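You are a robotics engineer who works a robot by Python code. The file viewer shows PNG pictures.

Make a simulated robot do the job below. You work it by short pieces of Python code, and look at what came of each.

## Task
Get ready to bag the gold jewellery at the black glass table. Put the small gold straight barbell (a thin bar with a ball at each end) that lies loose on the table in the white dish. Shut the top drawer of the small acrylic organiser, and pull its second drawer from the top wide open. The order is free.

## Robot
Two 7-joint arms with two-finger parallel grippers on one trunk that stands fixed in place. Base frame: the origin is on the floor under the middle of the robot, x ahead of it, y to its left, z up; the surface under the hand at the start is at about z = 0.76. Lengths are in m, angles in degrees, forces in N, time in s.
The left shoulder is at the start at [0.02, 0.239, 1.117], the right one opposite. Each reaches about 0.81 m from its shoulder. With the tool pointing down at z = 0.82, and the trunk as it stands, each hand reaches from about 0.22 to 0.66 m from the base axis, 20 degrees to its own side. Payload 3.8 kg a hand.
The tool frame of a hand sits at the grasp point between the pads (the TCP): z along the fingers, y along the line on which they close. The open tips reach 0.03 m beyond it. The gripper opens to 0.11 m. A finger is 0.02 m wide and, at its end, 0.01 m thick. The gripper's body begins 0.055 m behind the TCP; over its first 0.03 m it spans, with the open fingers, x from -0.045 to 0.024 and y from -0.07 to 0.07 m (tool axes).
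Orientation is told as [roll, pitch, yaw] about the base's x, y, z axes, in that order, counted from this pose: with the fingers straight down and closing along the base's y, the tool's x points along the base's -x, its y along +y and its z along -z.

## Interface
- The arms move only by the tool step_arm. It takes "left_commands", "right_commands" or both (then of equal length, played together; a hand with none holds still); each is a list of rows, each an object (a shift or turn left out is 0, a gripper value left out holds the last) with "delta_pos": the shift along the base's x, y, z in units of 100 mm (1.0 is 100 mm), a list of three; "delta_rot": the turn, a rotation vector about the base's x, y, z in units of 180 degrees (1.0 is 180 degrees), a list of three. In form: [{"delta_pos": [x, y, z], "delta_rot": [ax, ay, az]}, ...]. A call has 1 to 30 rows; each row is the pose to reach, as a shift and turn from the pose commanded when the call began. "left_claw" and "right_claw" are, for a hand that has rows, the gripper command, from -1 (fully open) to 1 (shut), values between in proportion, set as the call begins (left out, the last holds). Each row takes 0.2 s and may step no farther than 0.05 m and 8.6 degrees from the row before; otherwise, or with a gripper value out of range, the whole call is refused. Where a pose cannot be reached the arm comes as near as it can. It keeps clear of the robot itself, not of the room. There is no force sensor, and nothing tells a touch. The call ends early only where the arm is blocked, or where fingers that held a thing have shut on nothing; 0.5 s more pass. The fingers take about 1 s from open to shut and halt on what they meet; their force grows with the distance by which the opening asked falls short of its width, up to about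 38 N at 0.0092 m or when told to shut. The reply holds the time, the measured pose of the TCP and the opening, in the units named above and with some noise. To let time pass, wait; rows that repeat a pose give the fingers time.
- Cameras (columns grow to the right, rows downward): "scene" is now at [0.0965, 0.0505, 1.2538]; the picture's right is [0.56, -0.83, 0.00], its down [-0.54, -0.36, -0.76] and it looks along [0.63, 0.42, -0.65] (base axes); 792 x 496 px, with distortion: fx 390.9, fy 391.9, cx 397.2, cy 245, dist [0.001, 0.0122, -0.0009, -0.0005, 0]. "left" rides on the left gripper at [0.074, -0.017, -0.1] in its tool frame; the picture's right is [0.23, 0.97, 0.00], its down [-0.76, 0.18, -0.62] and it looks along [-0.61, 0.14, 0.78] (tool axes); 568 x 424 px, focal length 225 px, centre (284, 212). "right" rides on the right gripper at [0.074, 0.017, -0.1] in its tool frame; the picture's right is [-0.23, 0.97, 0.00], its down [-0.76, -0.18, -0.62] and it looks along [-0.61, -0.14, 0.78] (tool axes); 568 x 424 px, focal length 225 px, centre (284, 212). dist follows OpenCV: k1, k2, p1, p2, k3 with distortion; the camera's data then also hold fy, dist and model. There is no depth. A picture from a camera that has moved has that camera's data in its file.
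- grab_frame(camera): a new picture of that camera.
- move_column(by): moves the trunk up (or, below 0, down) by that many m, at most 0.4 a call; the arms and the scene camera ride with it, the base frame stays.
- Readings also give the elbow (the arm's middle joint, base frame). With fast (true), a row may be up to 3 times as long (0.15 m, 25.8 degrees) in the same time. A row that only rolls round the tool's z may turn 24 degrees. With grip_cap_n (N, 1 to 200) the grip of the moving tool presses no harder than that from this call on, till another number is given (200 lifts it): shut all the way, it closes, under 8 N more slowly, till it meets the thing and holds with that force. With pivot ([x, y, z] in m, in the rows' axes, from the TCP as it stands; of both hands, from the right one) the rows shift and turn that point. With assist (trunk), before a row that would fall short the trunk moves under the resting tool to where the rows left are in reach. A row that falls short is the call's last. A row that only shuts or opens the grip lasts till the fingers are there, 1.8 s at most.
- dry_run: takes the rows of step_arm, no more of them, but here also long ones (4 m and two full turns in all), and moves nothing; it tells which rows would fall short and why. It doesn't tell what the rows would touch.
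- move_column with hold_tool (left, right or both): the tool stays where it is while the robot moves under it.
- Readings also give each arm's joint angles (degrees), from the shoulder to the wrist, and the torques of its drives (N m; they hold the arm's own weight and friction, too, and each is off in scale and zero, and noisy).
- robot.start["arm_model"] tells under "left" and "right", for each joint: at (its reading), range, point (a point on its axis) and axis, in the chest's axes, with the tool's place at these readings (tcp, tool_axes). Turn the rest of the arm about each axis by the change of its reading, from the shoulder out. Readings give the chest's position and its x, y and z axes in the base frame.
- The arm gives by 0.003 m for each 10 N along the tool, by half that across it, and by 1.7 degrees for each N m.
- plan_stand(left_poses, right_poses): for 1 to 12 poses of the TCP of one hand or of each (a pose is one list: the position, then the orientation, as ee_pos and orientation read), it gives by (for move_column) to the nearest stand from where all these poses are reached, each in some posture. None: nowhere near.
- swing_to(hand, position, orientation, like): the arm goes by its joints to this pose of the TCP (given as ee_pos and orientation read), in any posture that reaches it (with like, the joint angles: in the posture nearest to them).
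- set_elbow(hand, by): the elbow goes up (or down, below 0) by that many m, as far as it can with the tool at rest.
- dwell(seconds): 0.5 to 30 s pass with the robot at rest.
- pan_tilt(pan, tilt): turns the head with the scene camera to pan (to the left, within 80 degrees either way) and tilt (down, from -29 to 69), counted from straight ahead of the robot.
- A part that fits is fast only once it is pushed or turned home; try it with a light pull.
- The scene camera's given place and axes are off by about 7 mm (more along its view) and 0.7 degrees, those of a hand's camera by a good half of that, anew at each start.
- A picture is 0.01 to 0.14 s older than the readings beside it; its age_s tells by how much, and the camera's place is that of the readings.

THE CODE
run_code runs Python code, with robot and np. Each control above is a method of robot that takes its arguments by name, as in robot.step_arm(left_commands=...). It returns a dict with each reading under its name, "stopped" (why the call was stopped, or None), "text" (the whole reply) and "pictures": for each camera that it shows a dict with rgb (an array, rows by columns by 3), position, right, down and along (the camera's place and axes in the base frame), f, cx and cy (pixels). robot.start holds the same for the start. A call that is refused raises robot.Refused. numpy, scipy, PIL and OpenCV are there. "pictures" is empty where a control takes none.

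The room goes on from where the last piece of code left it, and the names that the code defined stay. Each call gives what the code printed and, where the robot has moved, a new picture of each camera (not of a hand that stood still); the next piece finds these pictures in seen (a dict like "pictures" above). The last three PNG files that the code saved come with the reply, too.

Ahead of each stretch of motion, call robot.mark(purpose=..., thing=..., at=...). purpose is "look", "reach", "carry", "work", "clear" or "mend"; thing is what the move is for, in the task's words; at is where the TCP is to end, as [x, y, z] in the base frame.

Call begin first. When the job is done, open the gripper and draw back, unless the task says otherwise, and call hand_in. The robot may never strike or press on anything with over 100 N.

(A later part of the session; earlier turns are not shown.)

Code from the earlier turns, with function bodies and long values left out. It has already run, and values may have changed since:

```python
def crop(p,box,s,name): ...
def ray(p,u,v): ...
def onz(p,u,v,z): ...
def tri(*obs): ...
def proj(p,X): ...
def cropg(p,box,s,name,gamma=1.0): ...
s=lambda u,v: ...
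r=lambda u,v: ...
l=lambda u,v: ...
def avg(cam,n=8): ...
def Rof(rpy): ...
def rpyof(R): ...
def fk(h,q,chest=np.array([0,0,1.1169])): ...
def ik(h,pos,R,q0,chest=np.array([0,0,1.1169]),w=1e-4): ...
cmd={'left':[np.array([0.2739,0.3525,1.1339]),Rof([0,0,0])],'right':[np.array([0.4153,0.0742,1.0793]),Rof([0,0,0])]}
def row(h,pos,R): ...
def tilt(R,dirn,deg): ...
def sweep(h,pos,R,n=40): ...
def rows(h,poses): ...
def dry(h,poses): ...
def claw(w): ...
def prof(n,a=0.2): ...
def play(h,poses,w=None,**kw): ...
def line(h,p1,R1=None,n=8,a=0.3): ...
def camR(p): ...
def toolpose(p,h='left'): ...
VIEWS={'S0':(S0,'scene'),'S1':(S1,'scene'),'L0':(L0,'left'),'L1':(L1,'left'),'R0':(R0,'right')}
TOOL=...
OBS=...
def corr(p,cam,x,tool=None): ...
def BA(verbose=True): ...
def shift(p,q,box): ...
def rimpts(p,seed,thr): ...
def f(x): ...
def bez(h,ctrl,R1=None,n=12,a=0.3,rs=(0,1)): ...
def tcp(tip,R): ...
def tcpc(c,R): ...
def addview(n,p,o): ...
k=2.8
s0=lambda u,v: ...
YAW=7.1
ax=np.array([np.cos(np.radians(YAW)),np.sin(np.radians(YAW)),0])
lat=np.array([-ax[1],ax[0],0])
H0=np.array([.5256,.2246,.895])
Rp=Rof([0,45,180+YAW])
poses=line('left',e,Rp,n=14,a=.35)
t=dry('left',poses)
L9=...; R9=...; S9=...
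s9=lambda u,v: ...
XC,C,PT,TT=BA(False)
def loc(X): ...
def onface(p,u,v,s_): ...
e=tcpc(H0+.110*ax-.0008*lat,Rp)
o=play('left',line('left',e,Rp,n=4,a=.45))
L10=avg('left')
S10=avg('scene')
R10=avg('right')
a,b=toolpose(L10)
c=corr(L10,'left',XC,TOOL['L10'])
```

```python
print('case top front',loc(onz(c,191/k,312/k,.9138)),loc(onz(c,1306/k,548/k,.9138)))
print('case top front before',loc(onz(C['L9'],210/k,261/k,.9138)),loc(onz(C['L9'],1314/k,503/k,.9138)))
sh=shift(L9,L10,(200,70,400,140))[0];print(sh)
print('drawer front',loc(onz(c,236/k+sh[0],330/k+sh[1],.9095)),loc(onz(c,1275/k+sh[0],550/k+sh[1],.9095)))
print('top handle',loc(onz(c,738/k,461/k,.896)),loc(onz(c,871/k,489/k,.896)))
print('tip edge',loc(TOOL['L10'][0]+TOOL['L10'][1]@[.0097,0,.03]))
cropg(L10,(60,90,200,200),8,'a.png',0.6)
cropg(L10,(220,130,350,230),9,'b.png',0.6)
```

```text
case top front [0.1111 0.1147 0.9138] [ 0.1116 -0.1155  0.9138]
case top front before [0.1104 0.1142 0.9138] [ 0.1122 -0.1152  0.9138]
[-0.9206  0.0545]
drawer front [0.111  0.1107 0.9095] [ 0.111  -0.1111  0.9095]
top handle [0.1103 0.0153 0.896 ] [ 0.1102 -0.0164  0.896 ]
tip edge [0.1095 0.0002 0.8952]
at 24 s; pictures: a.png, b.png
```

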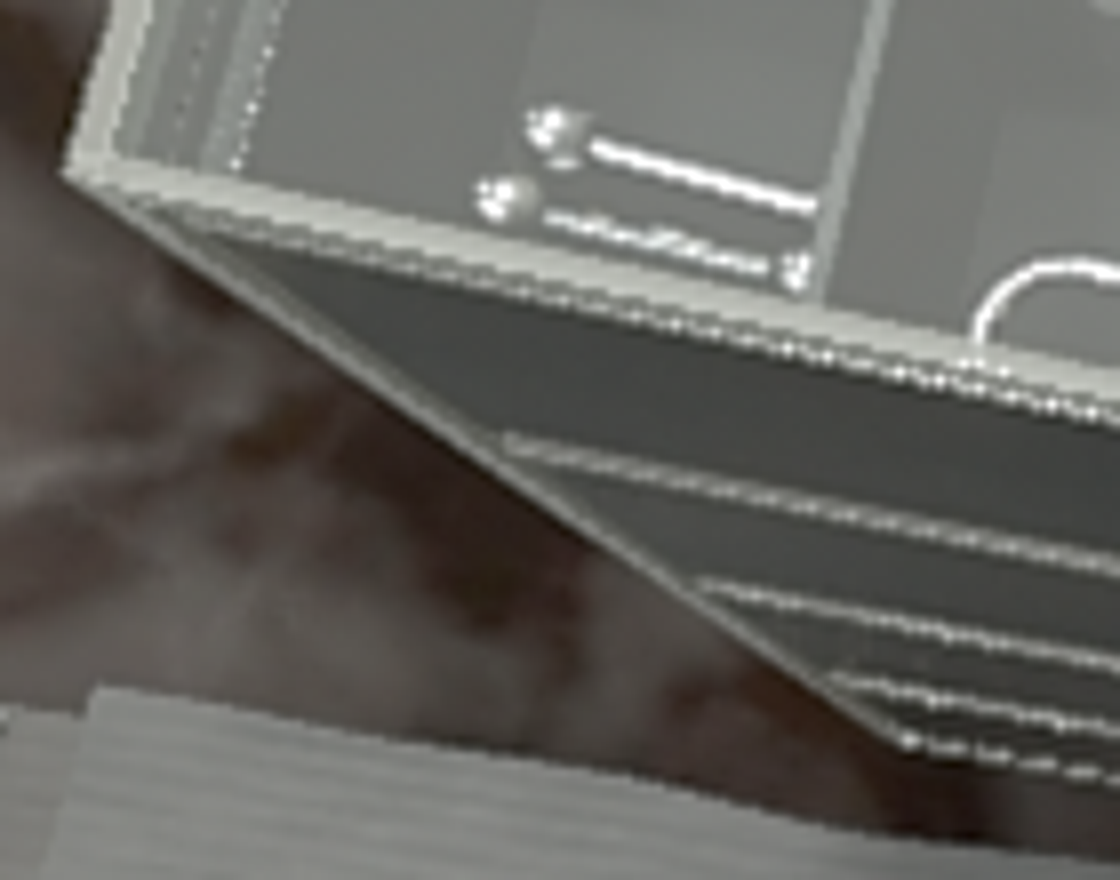

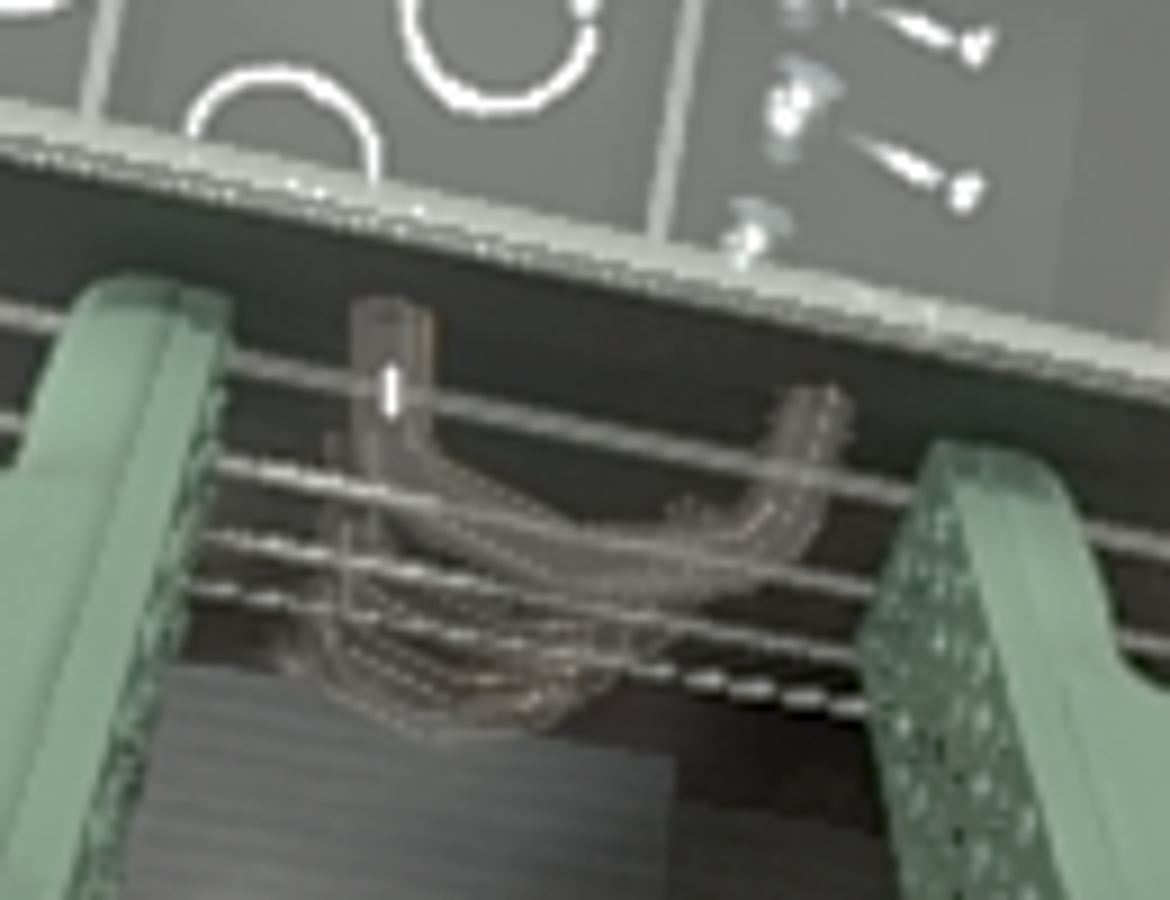

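```python
H2=H0-.0012*lat;H2[2]=.8575
e=tcpc(H2+.109*ax,Rp);p0=cmd['left'][0]
poses=bez('left',[p0-.009*ax-[0,0,.004],e-.009*ax+[0,0,.004],e],Rp,n=8,a=.45)
t=dry('left',poses+[(e-.15*ax,Rp)]);print(t)
if 'every row' in t:
    robot.mark(purpose='reach',thing='second drawer from the top of the acrylic organiser',at=[float(x) for x in e])
    o=play('left',poses)
    L11=avg('left');S11=avg('scene');R11=avg('right');a,b=toolpose(L11);print(e,a,rpyof(b));addview('L11',L11,o)
    c=corr(L11,'left',XC,TOOL['L11'])
    print('tip edge',loc(TOOL['L11'][0]+TOOL['L11'][1]@[.0097,0,.03]))
    for z in(.896,.8574): print([(proj(c,np.r_[(H0+.1105*ax+sg*.016*lat)[:2],z])-[220,100])*9 for sg in(1,-1)])
    cropg(L11,(220,100,350,230),9,'a.png',0.6)
    cropg(S11,(380,130,590,290),6,'b.png',0.5)
```

```text
every row is in reach
25.6 [0.6054, 0.234, 0.8712] [0.0, 44.9, -172.9] 0.0518 
 q [45.7, 31.6, -44.2, 94.0, -160.0, 76.5, 47.3] 
 tau [18.99, 3.15, 5.25, 2.62, -0.45, -0.59, 0.0] [0.2432, 0.3871, 0.9345] [-0.0007, 0.0008, 1.118]
[0.6061 0.2334 0.8719] [0.6039 0.2341 0.8697] [  -0.0783   44.9886 -172.891 ]
tip edge [ 0.1083 -0.0008  0.8568]
[array([417.9249, 327.3231]), array([998.1371, 457.8688])]
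[array([371.1219, 559.5008]), array([804.0149, 649.3076])]
at 26 s; pictures: scene, left, a.png, b.png
```

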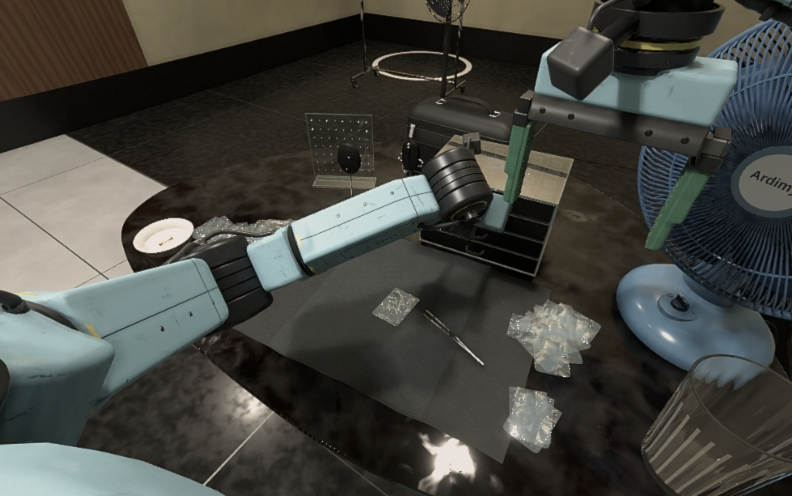

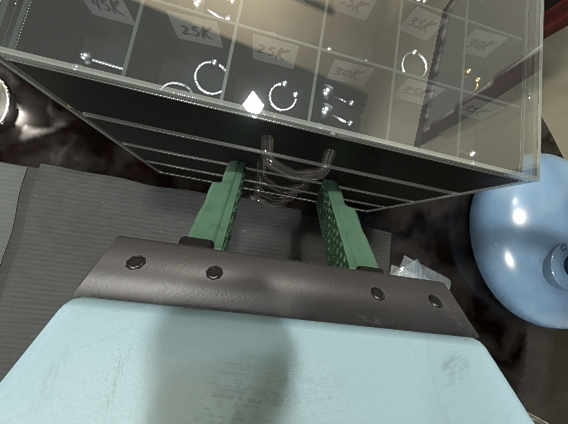

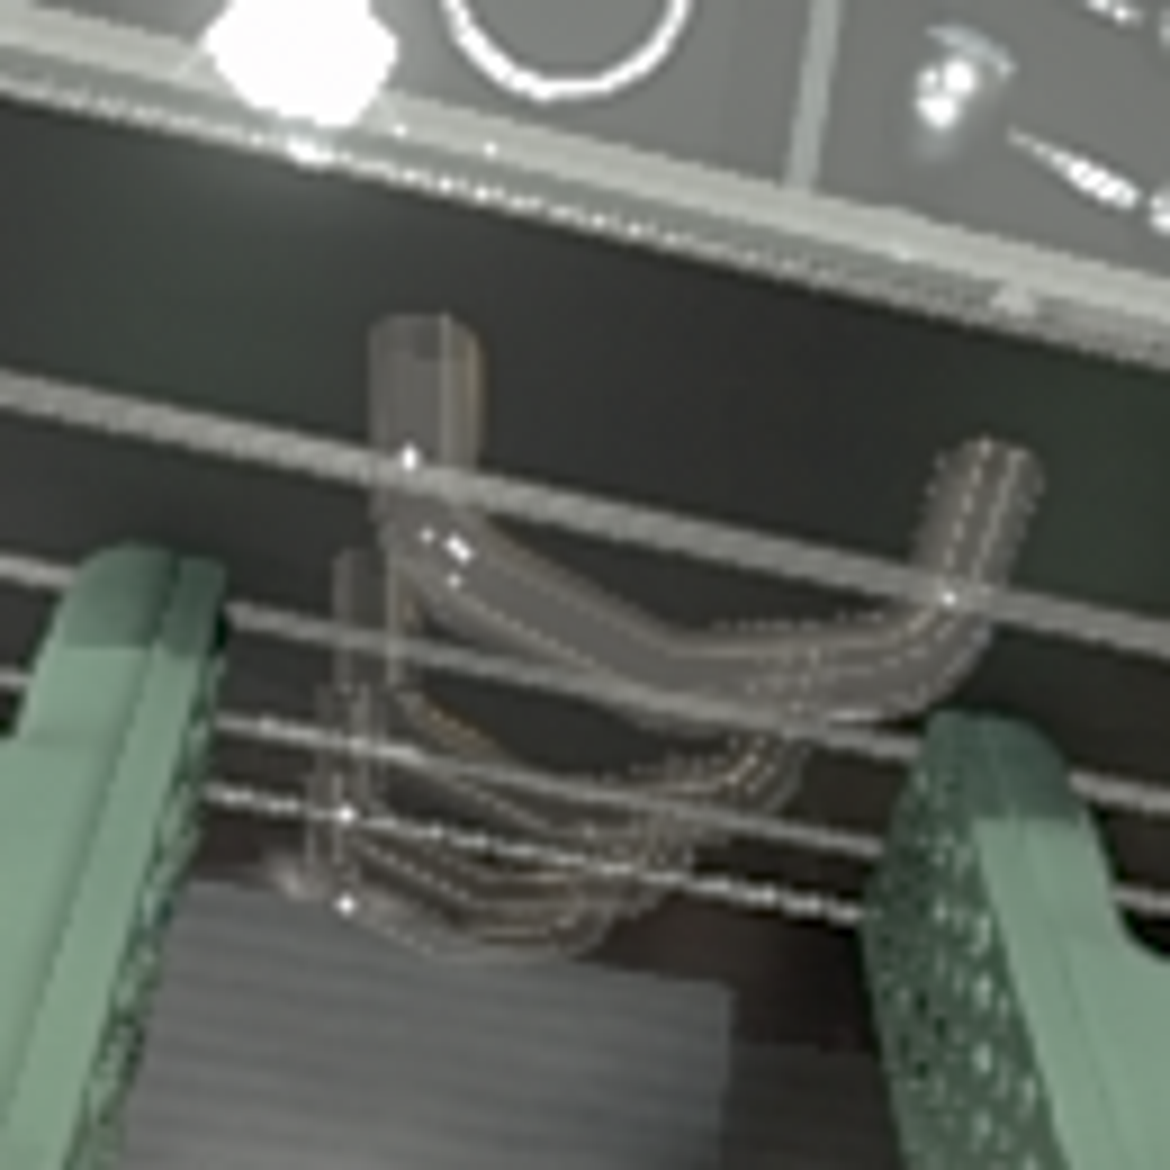

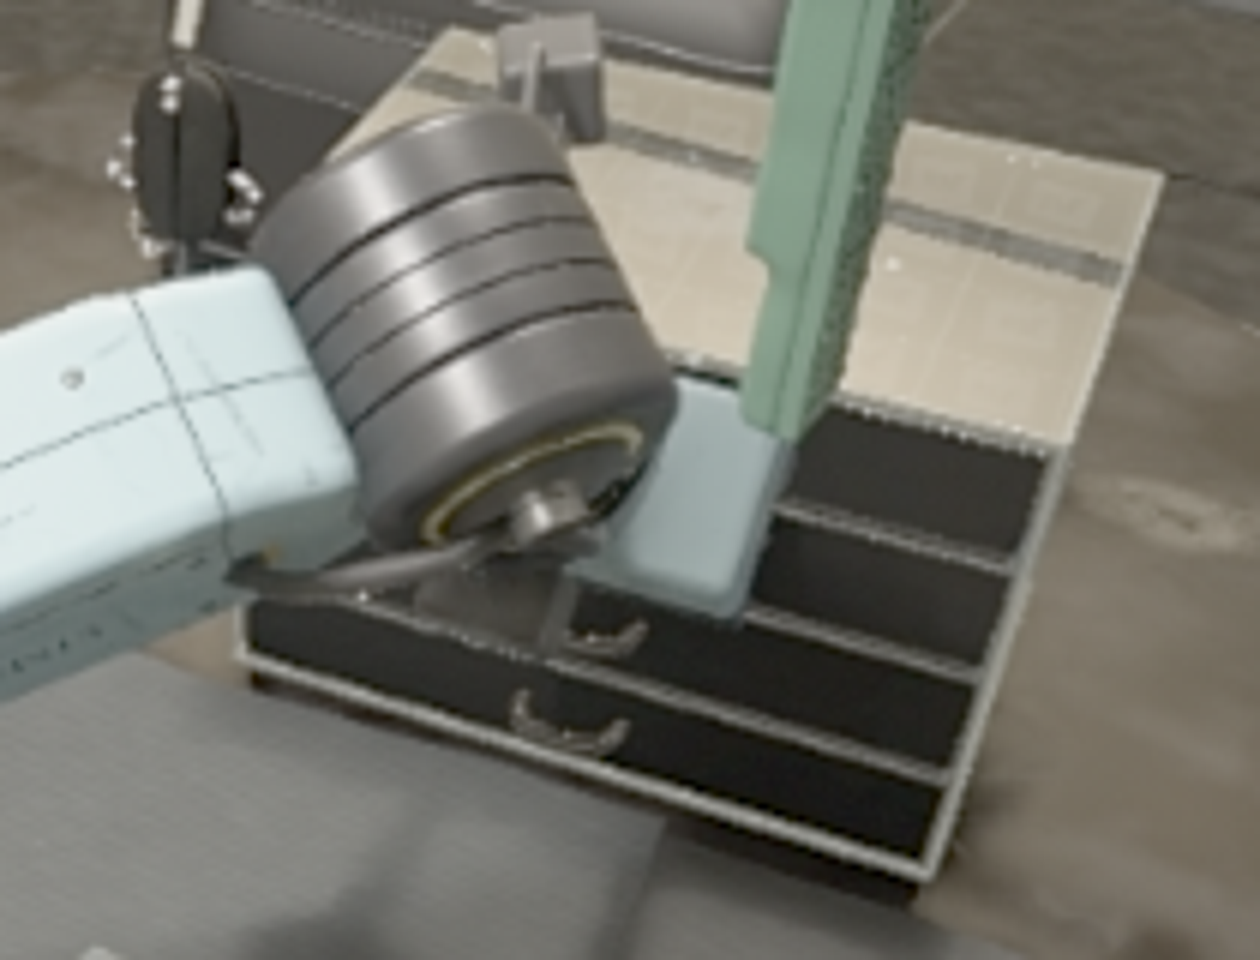

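```python
H2=H0-.0005*lat;H2[2]=.8578
e=tcpc(H2+.1092*ax,Rp)
o=play('left',[(e,Rp)],w=0,grip_cap_n=12)
if .029<o['left_width']<.039:
    e2=e-.110*ax
    poses=line('left',e2,Rp,n=14,a=.4);t=dry('left',poses);print(t)
    if 'every row' in t:
        robot.mark(purpose='work',thing='second drawer from the top of the acrylic organiser',at=[float(x) for x in e-.12*ax])
        o=play('left',poses)
L12=avg('left');S12=avg('scene');R12=avg('right');a,b=toolpose(L12);print(cmd['left'][0],a,rpyof(b));addview('L12',L12,o)
print('case shift',shift(S11,S12,(555,150,582,175)))
cropg(L12,(0,0,568,300),2.8,'a.png',0.6)
cropg(S12,(380,130,590,290),6,'b.png',0.5)
```

```text
27.0 [0.6055, 0.2339, 0.8719] [0.0, 44.9, -172.9] 0.0365 
 q [45.8, 31.7, -44.1, 94.1, -159.9, 76.5, 47.2] 
 tau [19.25, 3.09, 5.43, 2.49, -0.45, -0.42, -0.07] [0.2375, 0.3918, 0.933] [-0.0007, 0.0008, 1.118]
every row is in reach
30.0 [0.4977, 0.2215, 0.8711] [0.0, 44.9, -172.5] 0.0356 
 q [34.8, 39.4, -43.7, 119.6, -163.6, 88.0, 57.0] 
 tau [14.77, 2.97, 5.04, 3.68, -0.49, -0.75, -0.08] [0.1877, 0.426, 0.9123] [-0.0006, 0.001, 1.118]
[0.497  0.2205 0.8722] [0.4977 0.2213 0.8714] [   0.0983   45.0624 -172.4526]
case shift (array([-0.099 ,  0.1299], dtype=float32), 0.995)
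at 30 s; pictures: scene, left, a.png, b.png
```

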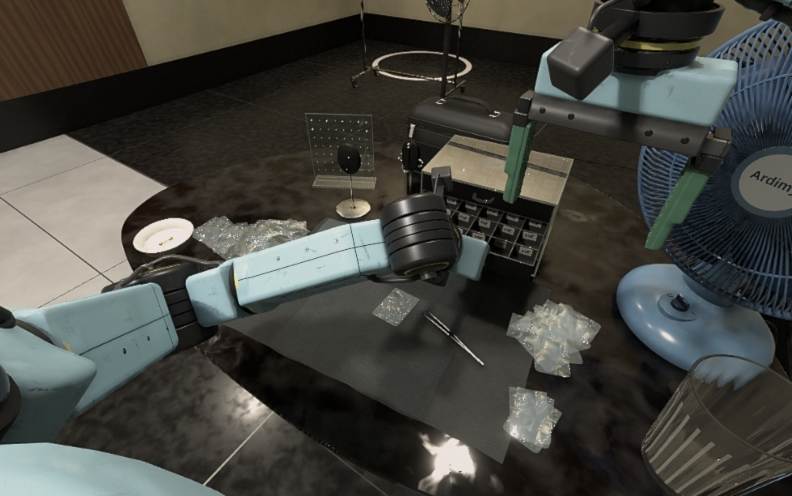

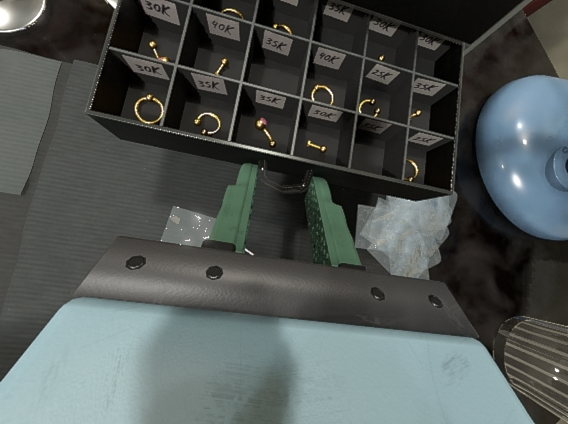

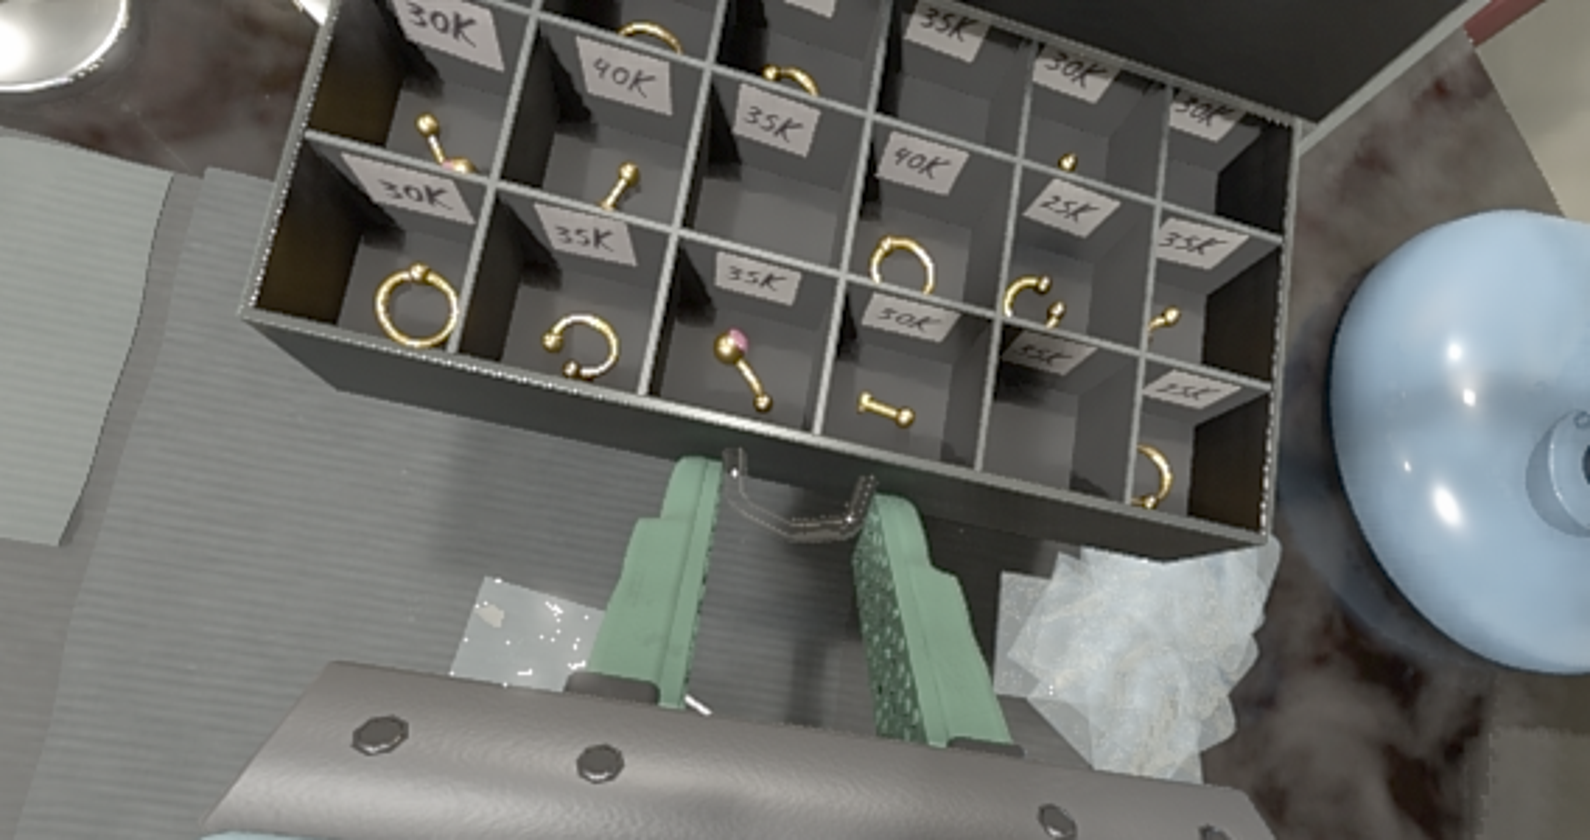

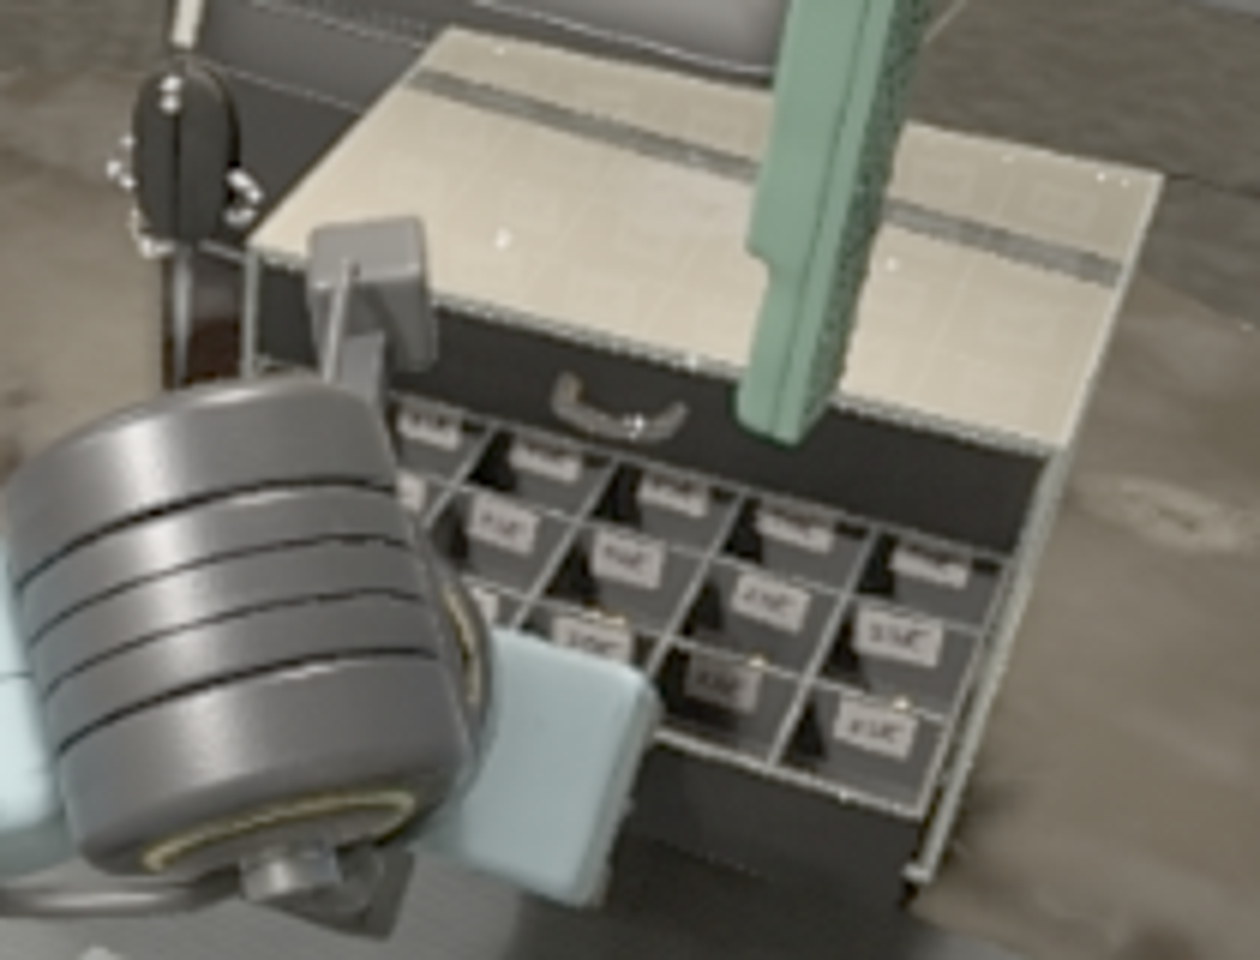

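```python
c=corr(L12,'left',XC,TOOL['L12'])
print('front',loc(onz(c,239/k,314/k,.871)),loc(onz(c,1272/k,541/k,.871)))
print('case shift R',shift(R11,R12,(335,235,375,262)), 'ref',shift(S11,S12,(505,300,605,380)),shift(R11,R12,(240,50,300,120)))
poses=line('left',e-.122*ax,Rp,n=4,a=.45);t=dry('left',poses);print(t)
if 'every row' in t:
    o=play('left',poses)
    L13=avg('left');S13=avg('scene');R13=avg('right');a,b=toolpose(L13);print(cmd['left'][0],a,rpyof(b));addview('L13',L13,o)
    print('case shift',shift(S12,S13,(555,150,582,175)),shift(S12,S13,(420,130,480,165)),'drawer in hand cam',shift(L12,L13,(200,70,400,140)))
    cropg(L13,(0,0,568,300),2.8,'a.png',0.6)
    cropg(S13,(380,130,590,290),6,'b.png',0.5)
```

```text
front [0.0039 0.1107 0.871 ] [ 0.0042 -0.1119  0.871 ]
case shift R (array([ 0.2269, -0.223 ], dtype=float32), 0.99) ref (array([0.3737, 0.2433], dtype=float32), 0.976) (array([-0.1007, -0.052 ], dtype=float32), 0.993)
every row is in reach
31.8 [0.4836, 0.2179, 0.8717] [0.0, 44.7, -172.6] 0.0354 
 q [34.7, 40.4, -44.8, 122.3, -163.6, 89.5, 58.8] 
 tau [17.13, 4.21, 5.97, 3.85, -0.66, -0.98, -0.05] [0.1854, 0.4315, 0.9171] [-0.0004, 0.0008, 1.1168]
[0.4851 0.2191 0.8722] [0.4856 0.219  0.8722] [  -0.1629   44.7824 -172.689 ]
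case shift (array([ 0.2444, -0.331 ], dtype=float32), 0.979) (array([-0.2858,  0.2633], dtype=float32), 0.979) drawer in hand cam (array([-0.2451, -0.1905], dtype=float32), 0.986)
at 32 s; pictures: scene, left, a.png, b.png
```

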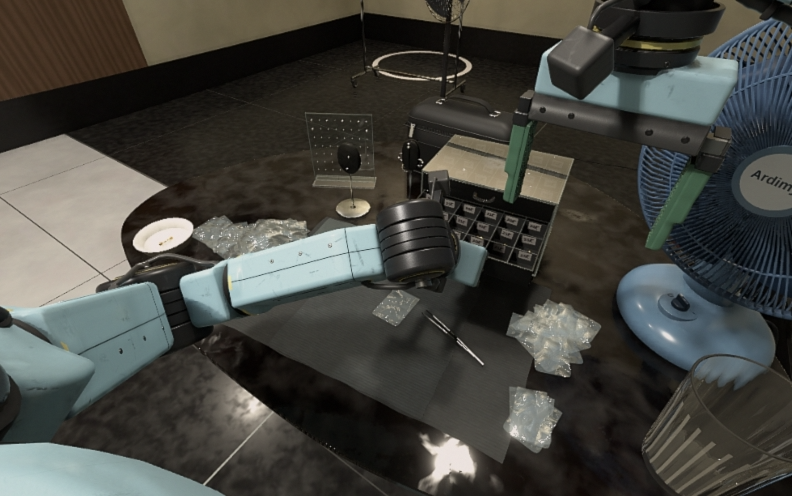

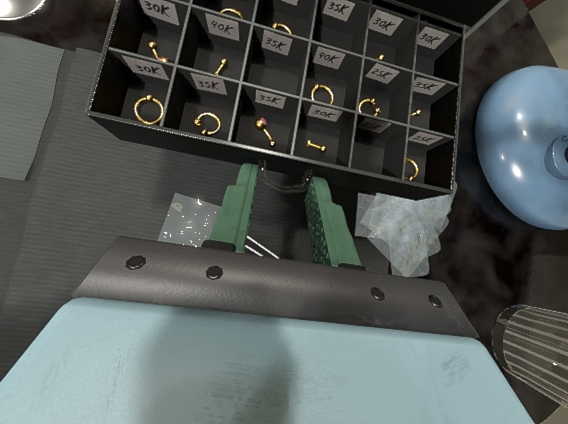

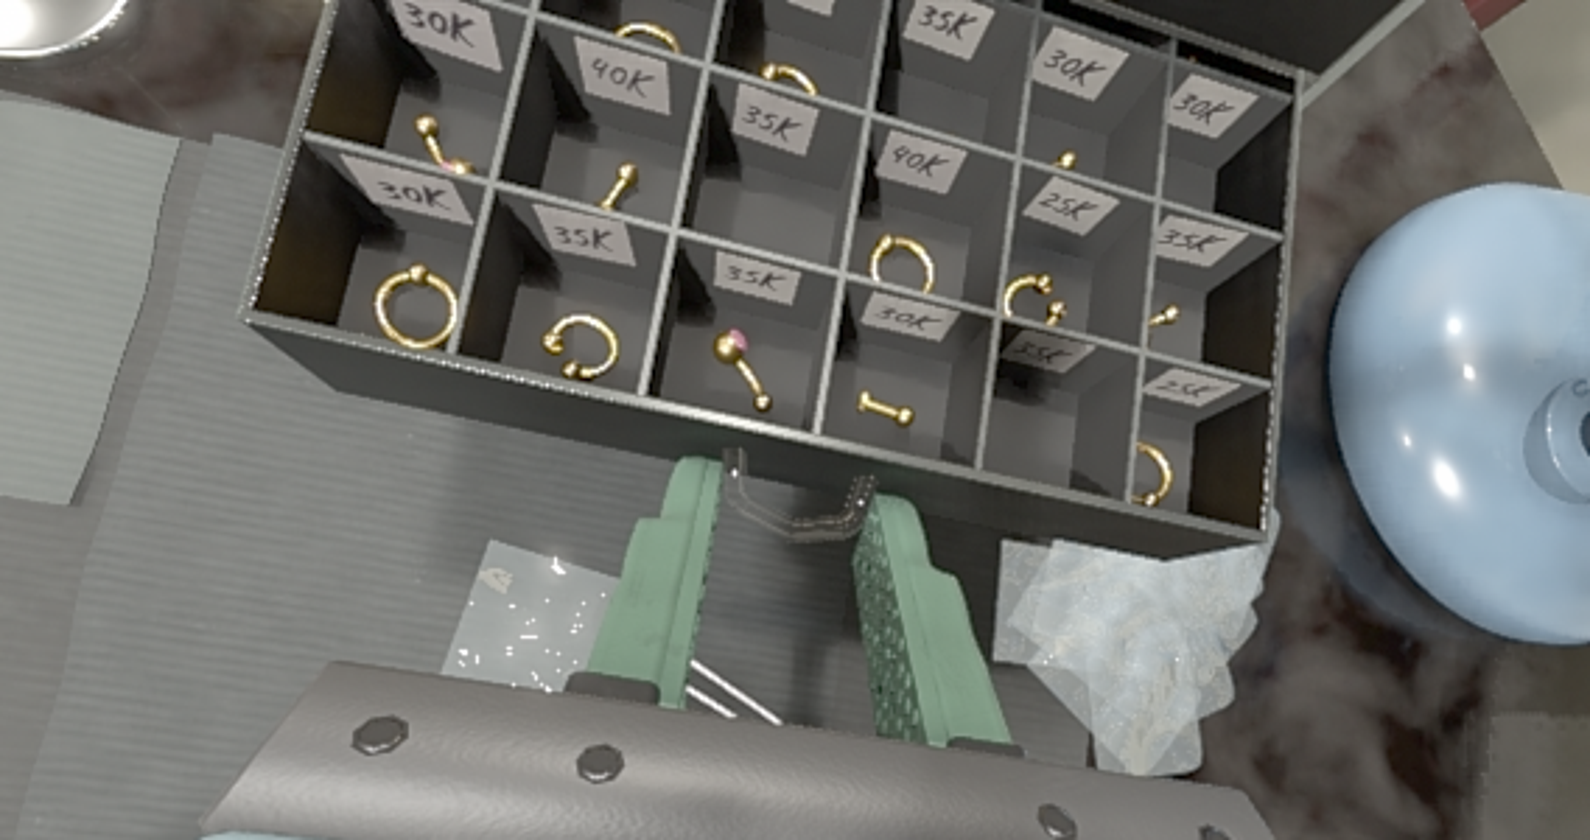

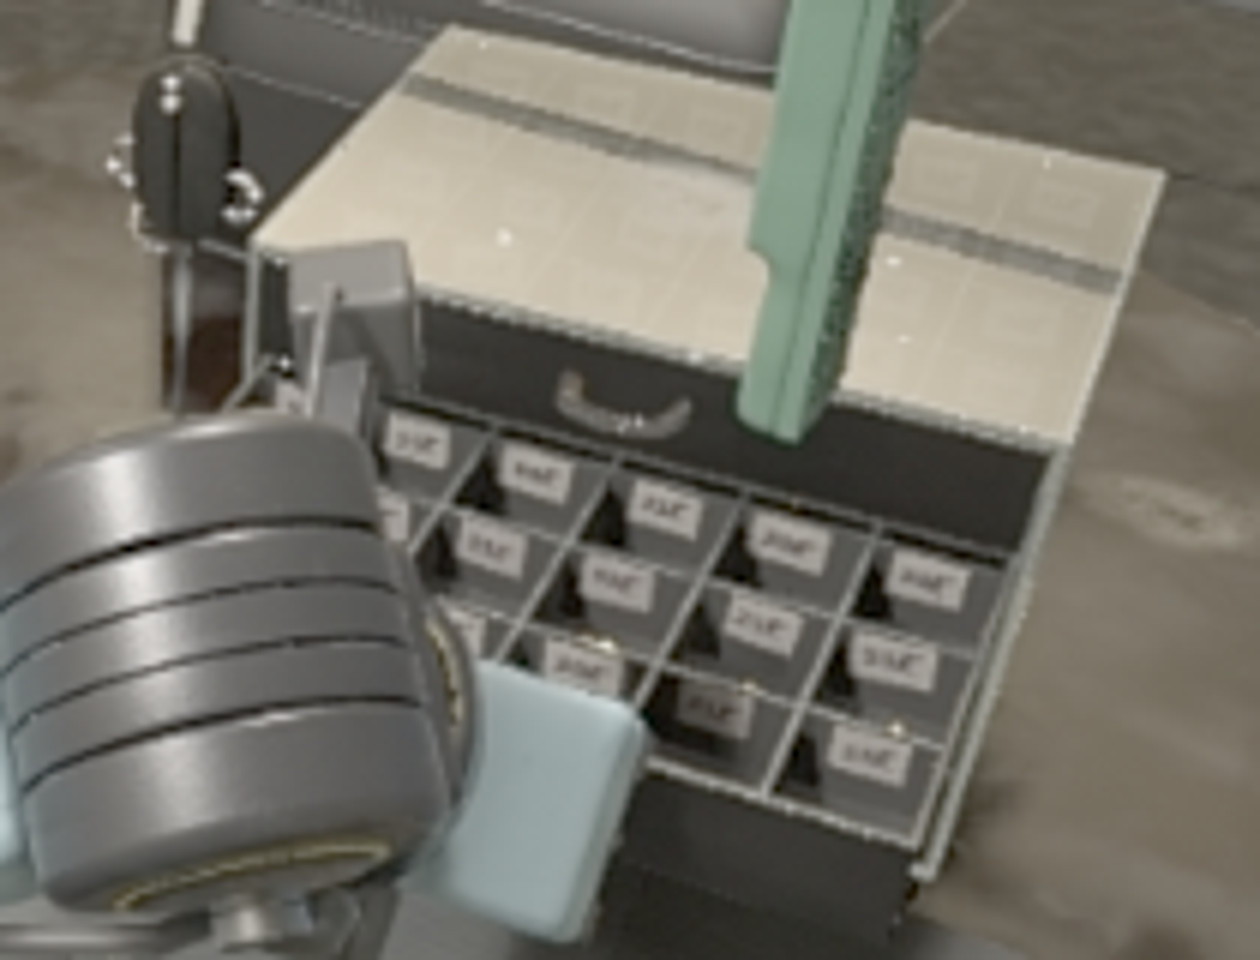

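```python
c=corr(L13,'left',XC,TOOL['L13'])
print('front',loc(onz(c,238/k,316/k,.871)),loc(onz(c,1272/k,539/k,.871)))
for nm,Sx,Rx in(('12',S12,R12),('13',S13,R13)):
    print(nm,'scene: case back',shift(S11,Sx,(562,150,582,168))[0],'case top front',shift(S11,Sx,(545,195,565,212))[0],'case foot',shift(S11,Sx,(533,268,542,280))[0],'refs',shift(S11,Sx,(430,90,510,120))[0],shift(S11,Sx,(655,285,700,325))[0],shift(S11,Sx,(300,110,380,190))[0])
    print(nm,'right: case',shift(R11,Rx,(338,250,356,262))[0],'ref',shift(R11,Rx,(240,15,290,50))[0],shift(R11,Rx,(220,195,290,250))[0])
cropg(R13,(310,120,568,290),5,'a.png',0.6)
cropg(R11,(310,120,568,290),5,'b.png',0.6)
for d_ in(.130,.135): print(dry('left',line('left',e-d_*ax,Rp,n=4)))
```

```text
front [-0.0089  0.1105  0.871 ] [-0.0082 -0.1124  0.871 ]
12 scene: case back [-0.0979  0.1575] case top front [-0.3179  0.0074] case foot [-0.3136  0.0443] refs [-0.0311  0.0276] [0.0677 0.0904] [-0.0692 -0.0131]
12 right: case [ 0.193  -0.1283] ref [-0.02   -0.0128] [0.0399 0.014 ]
13 scene: case back [ 0.2158 -0.3107] case top front [ 0.2362 -0.3285] case foot [0.1711 0.0698] refs [ 0.2762 -0.3762] [ 0.3858 -0.2295] [-0.0863 -0.3832]
13 right: case [-0.2086 -0.3281] ref [-0.1049 -0.1677] [-0.0072  0.0546]
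every row is in reach
every row is in reach
at 32 s; pictures: scene, a.png, b.png
```

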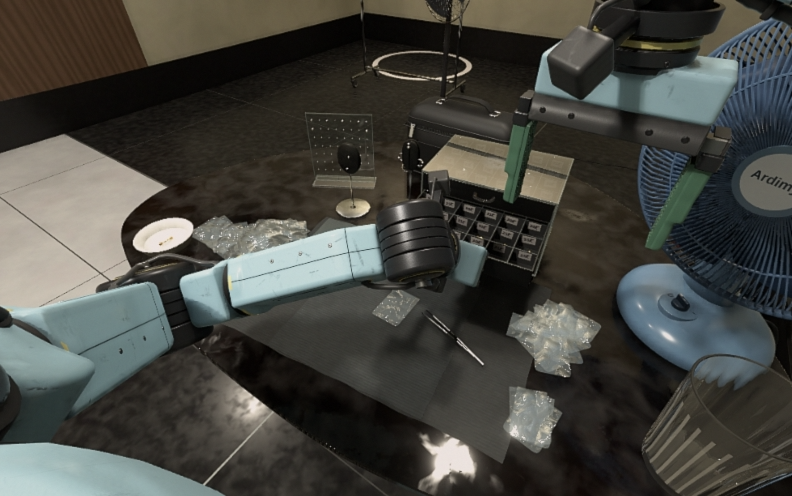

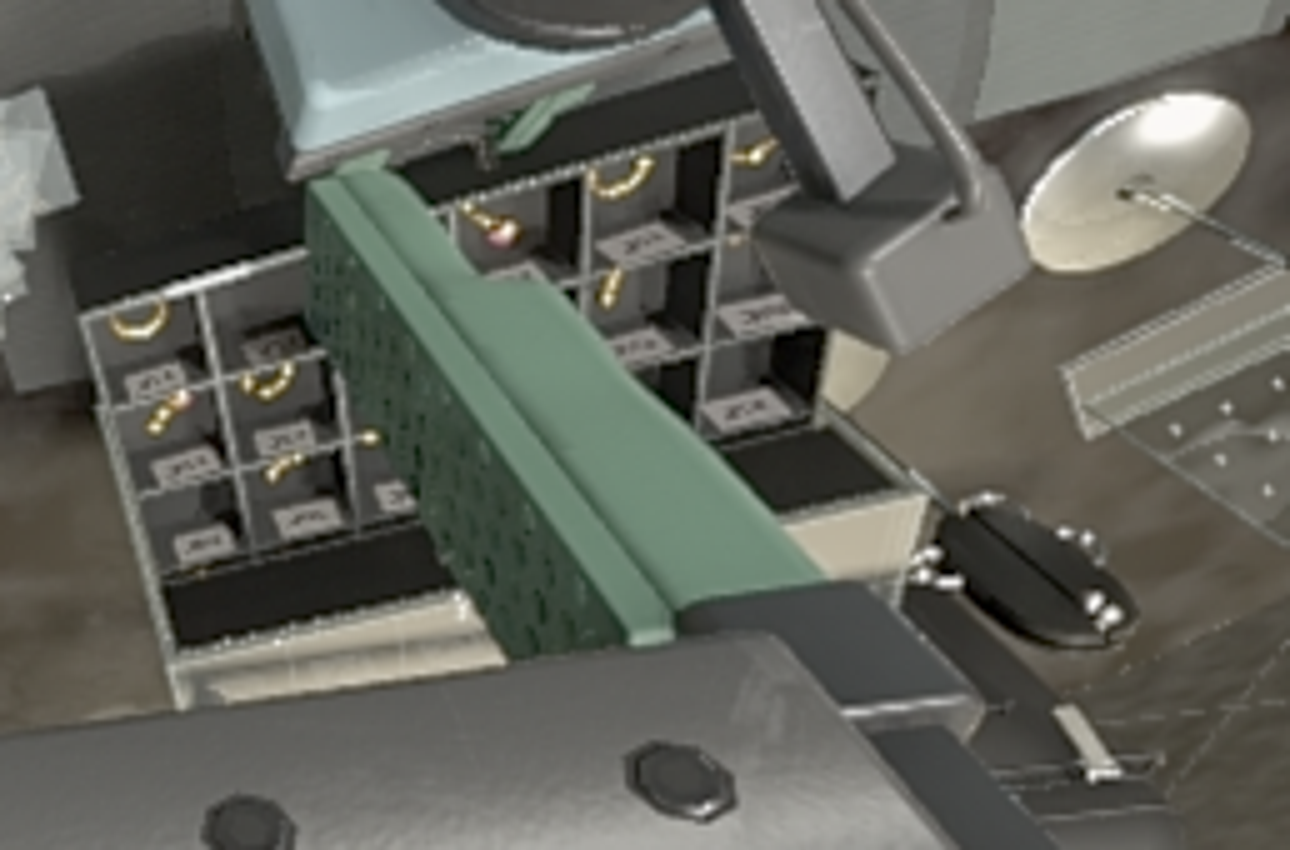

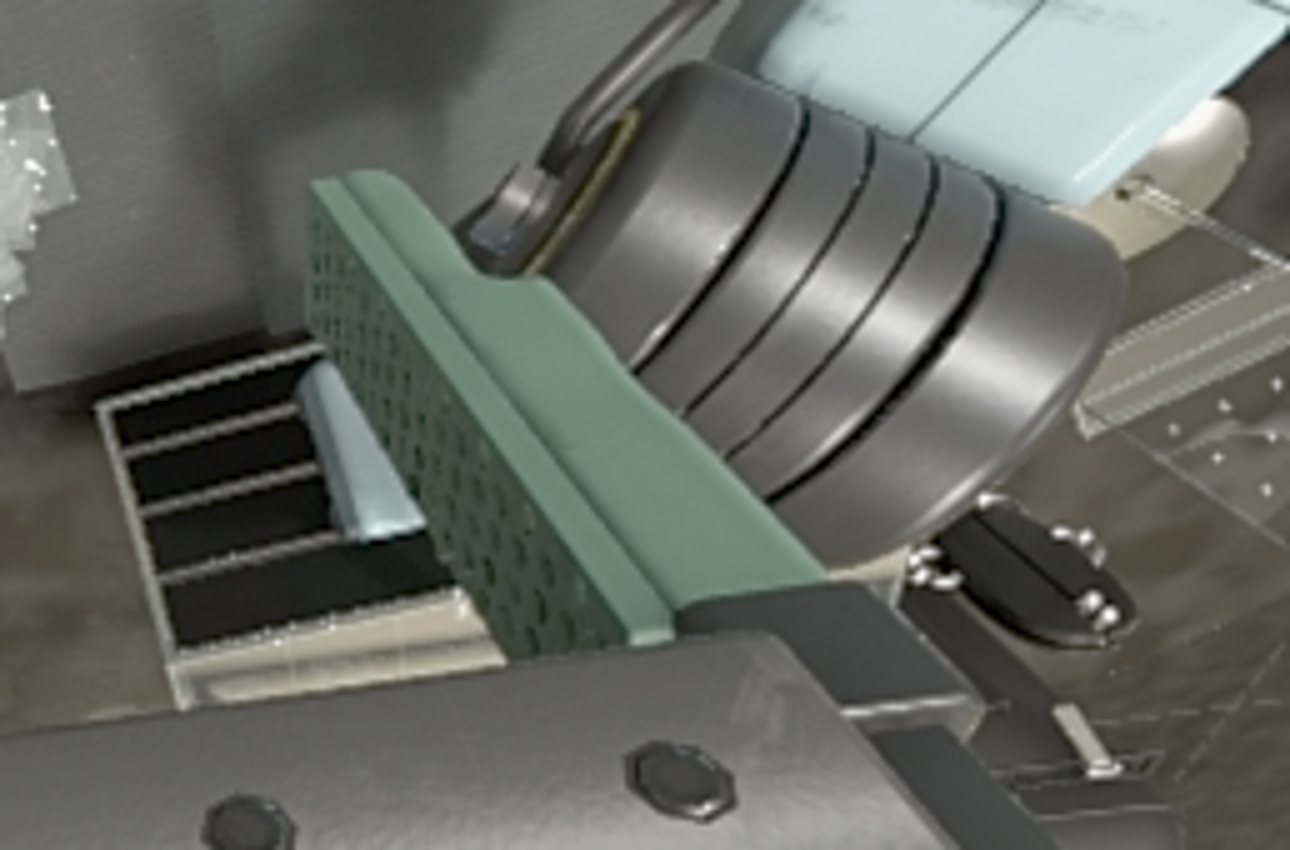

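```python
e3=e-.129*ax-[0,0,.0005]
robot.mark(purpose='work',thing='second drawer from the top of the acrylic organiser',at=[float(x) for x in e3])
o=play('left',line('left',e3,Rp,n=3,a=.45))
e4=e3-.07*ax+.035*lat+[0,0,.055]
robot.mark(purpose='clear',thing='second drawer from the top of the acrylic organiser',at=[float(x) for x in e4])
o=play('left',[(e3,Rp)],w=.06)
L14=avg('left',4);S14=avg('scene',4);addview('L14',L14,o)
print('case',shift(S13,S14,(562,150,582,168))[0],shift(S13,S14,(545,195,565,212))[0],'ref',shift(S13,S14,(430,90,510,120))[0],'drawer in hand cam',shift(L13,L14,(200,70,400,140)))
ret=bez('left',[e3-.035*ax+[0,0,.02],e4],[0,35,180+YAW],n=7,a=.4);print(dry('left',ret))
cropg(L14,(0,0,568,300),2.8,'a.png',0.6)
```

```text
33.6 [0.4774, 0.2188, 0.8721] [0.1, 44.7, -172.7] 0.0354 
 q [33.8, 41.1, -44.7, 123.7, -163.7, 89.7, 59.3] 
 tau [15.28, 6.03, 6.2, 3.2, -0.87, -0.35, 0.01] [0.1791, 0.4349, 0.9155] [-0.0004, 0.0005, 1.1169]
35.0 [0.4776, 0.2195, 0.8712] [0.0, 45.0, -172.8] 0.0604 
 q [33.7, 41.1, -44.8, 123.8, -164.1, 89.6, 59.3] 
 tau [13.4, 4.37, 5.31, 2.09, -0.52, -0.54, -0.03] [0.1791, 0.4349, 0.9155] [-0.0007, 0.0005, 1.1169]
case [-0.2641  0.2069] [-0.4706  0.356 ] ref [-0.2606  0.1449] drawer in hand cam (array([ 0.5368, -0.8324], dtype=float32), 0.99)
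every row is in reach
at 35 s; pictures: scene, left, a.png
```

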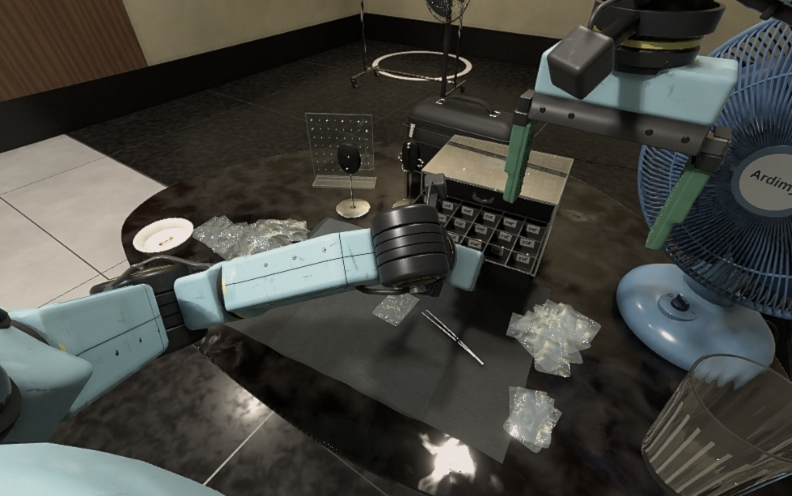

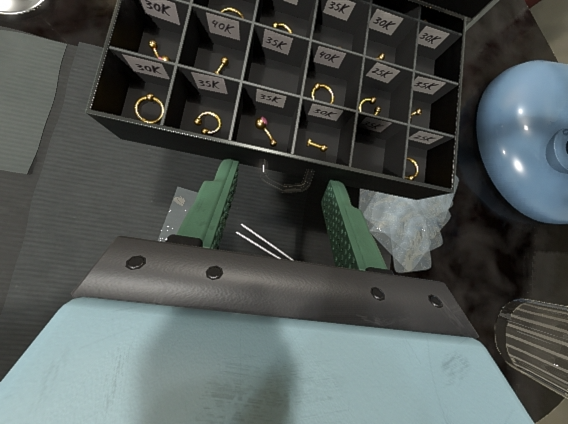

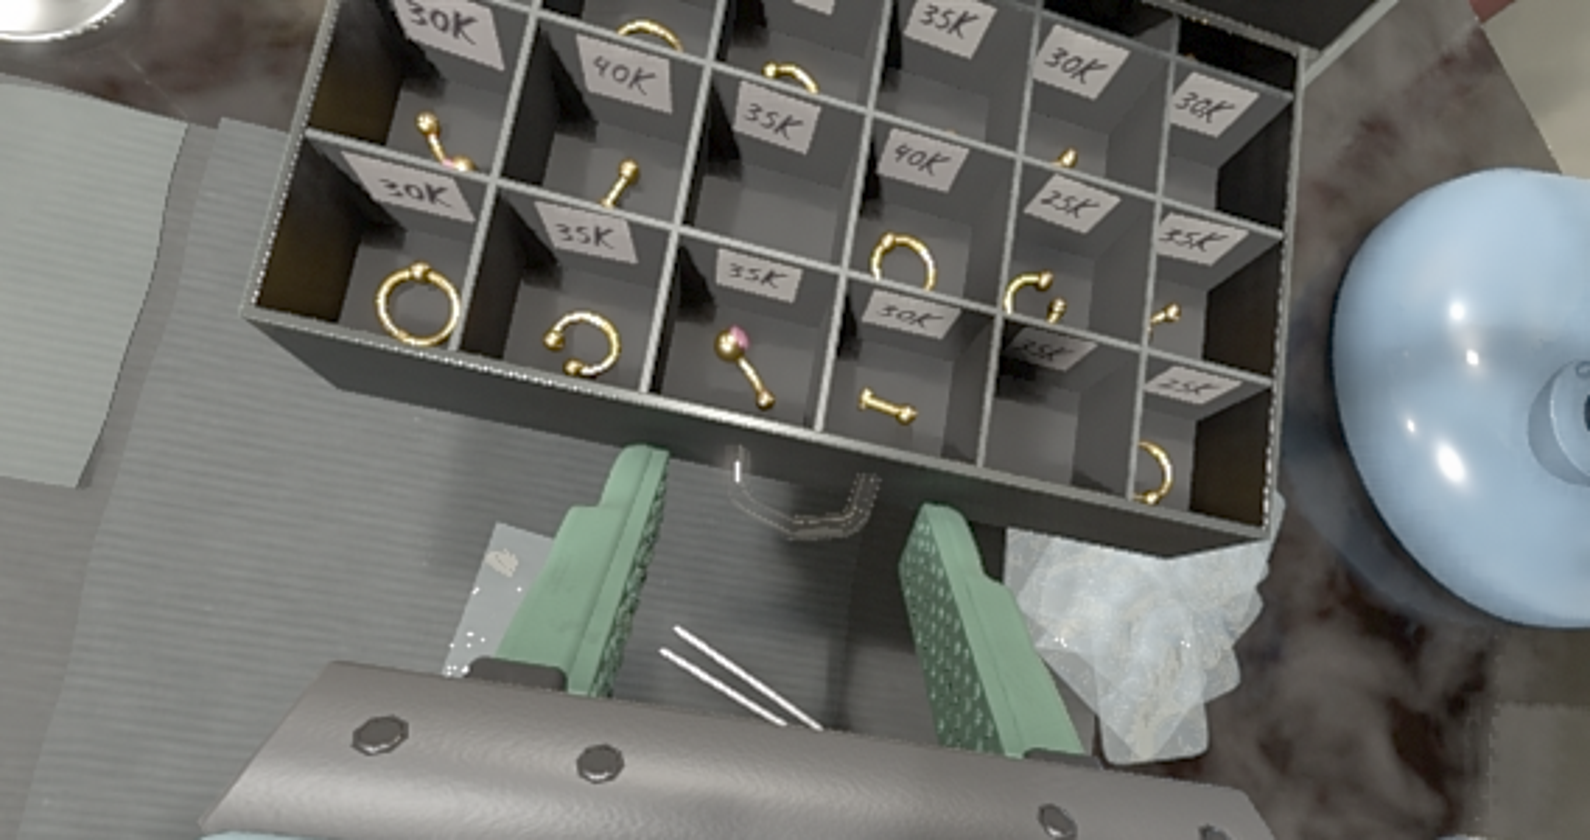

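```python
o=play('left',ret,w=.11)
L15=avg('left',4);S15=avg('scene',4);R15=avg('right',4);addview('L15',L15,o)
c=corr(L14,'left',XC,TOOL['L14'])
print('open by',.111-loc(onz(c,240/k,313/k,.871))[0],.111-loc(onz(c,1273/k,537/k,.871))[0])
cropg(S15,(380,130,590,290),6,'a.png',0.55)
cropg(S15,(120,200,210,270),9,'b.png',1.3)
cropg(R15,(310,120,568,290),5,'c.png',0.6)
```

```text
36.9 [0.4036, 0.2451, 0.927] [0.2, 35.1, -172.9] 0.1099 
 q [41.1, 52.5, -42.3, 138.1, -140.4, 102.0, 66.5] 
 tau [13.03, 5.54, 5.24, 1.11, -0.36, -0.25, -0.1] [0.1737, 0.4841, 0.9707] [0.0004, 0.0007, 1.1159]
open by 0.12597827513040147 0.12611148033283742
at 37 s; pictures: scene, left, a.png, b.png, c.png
```

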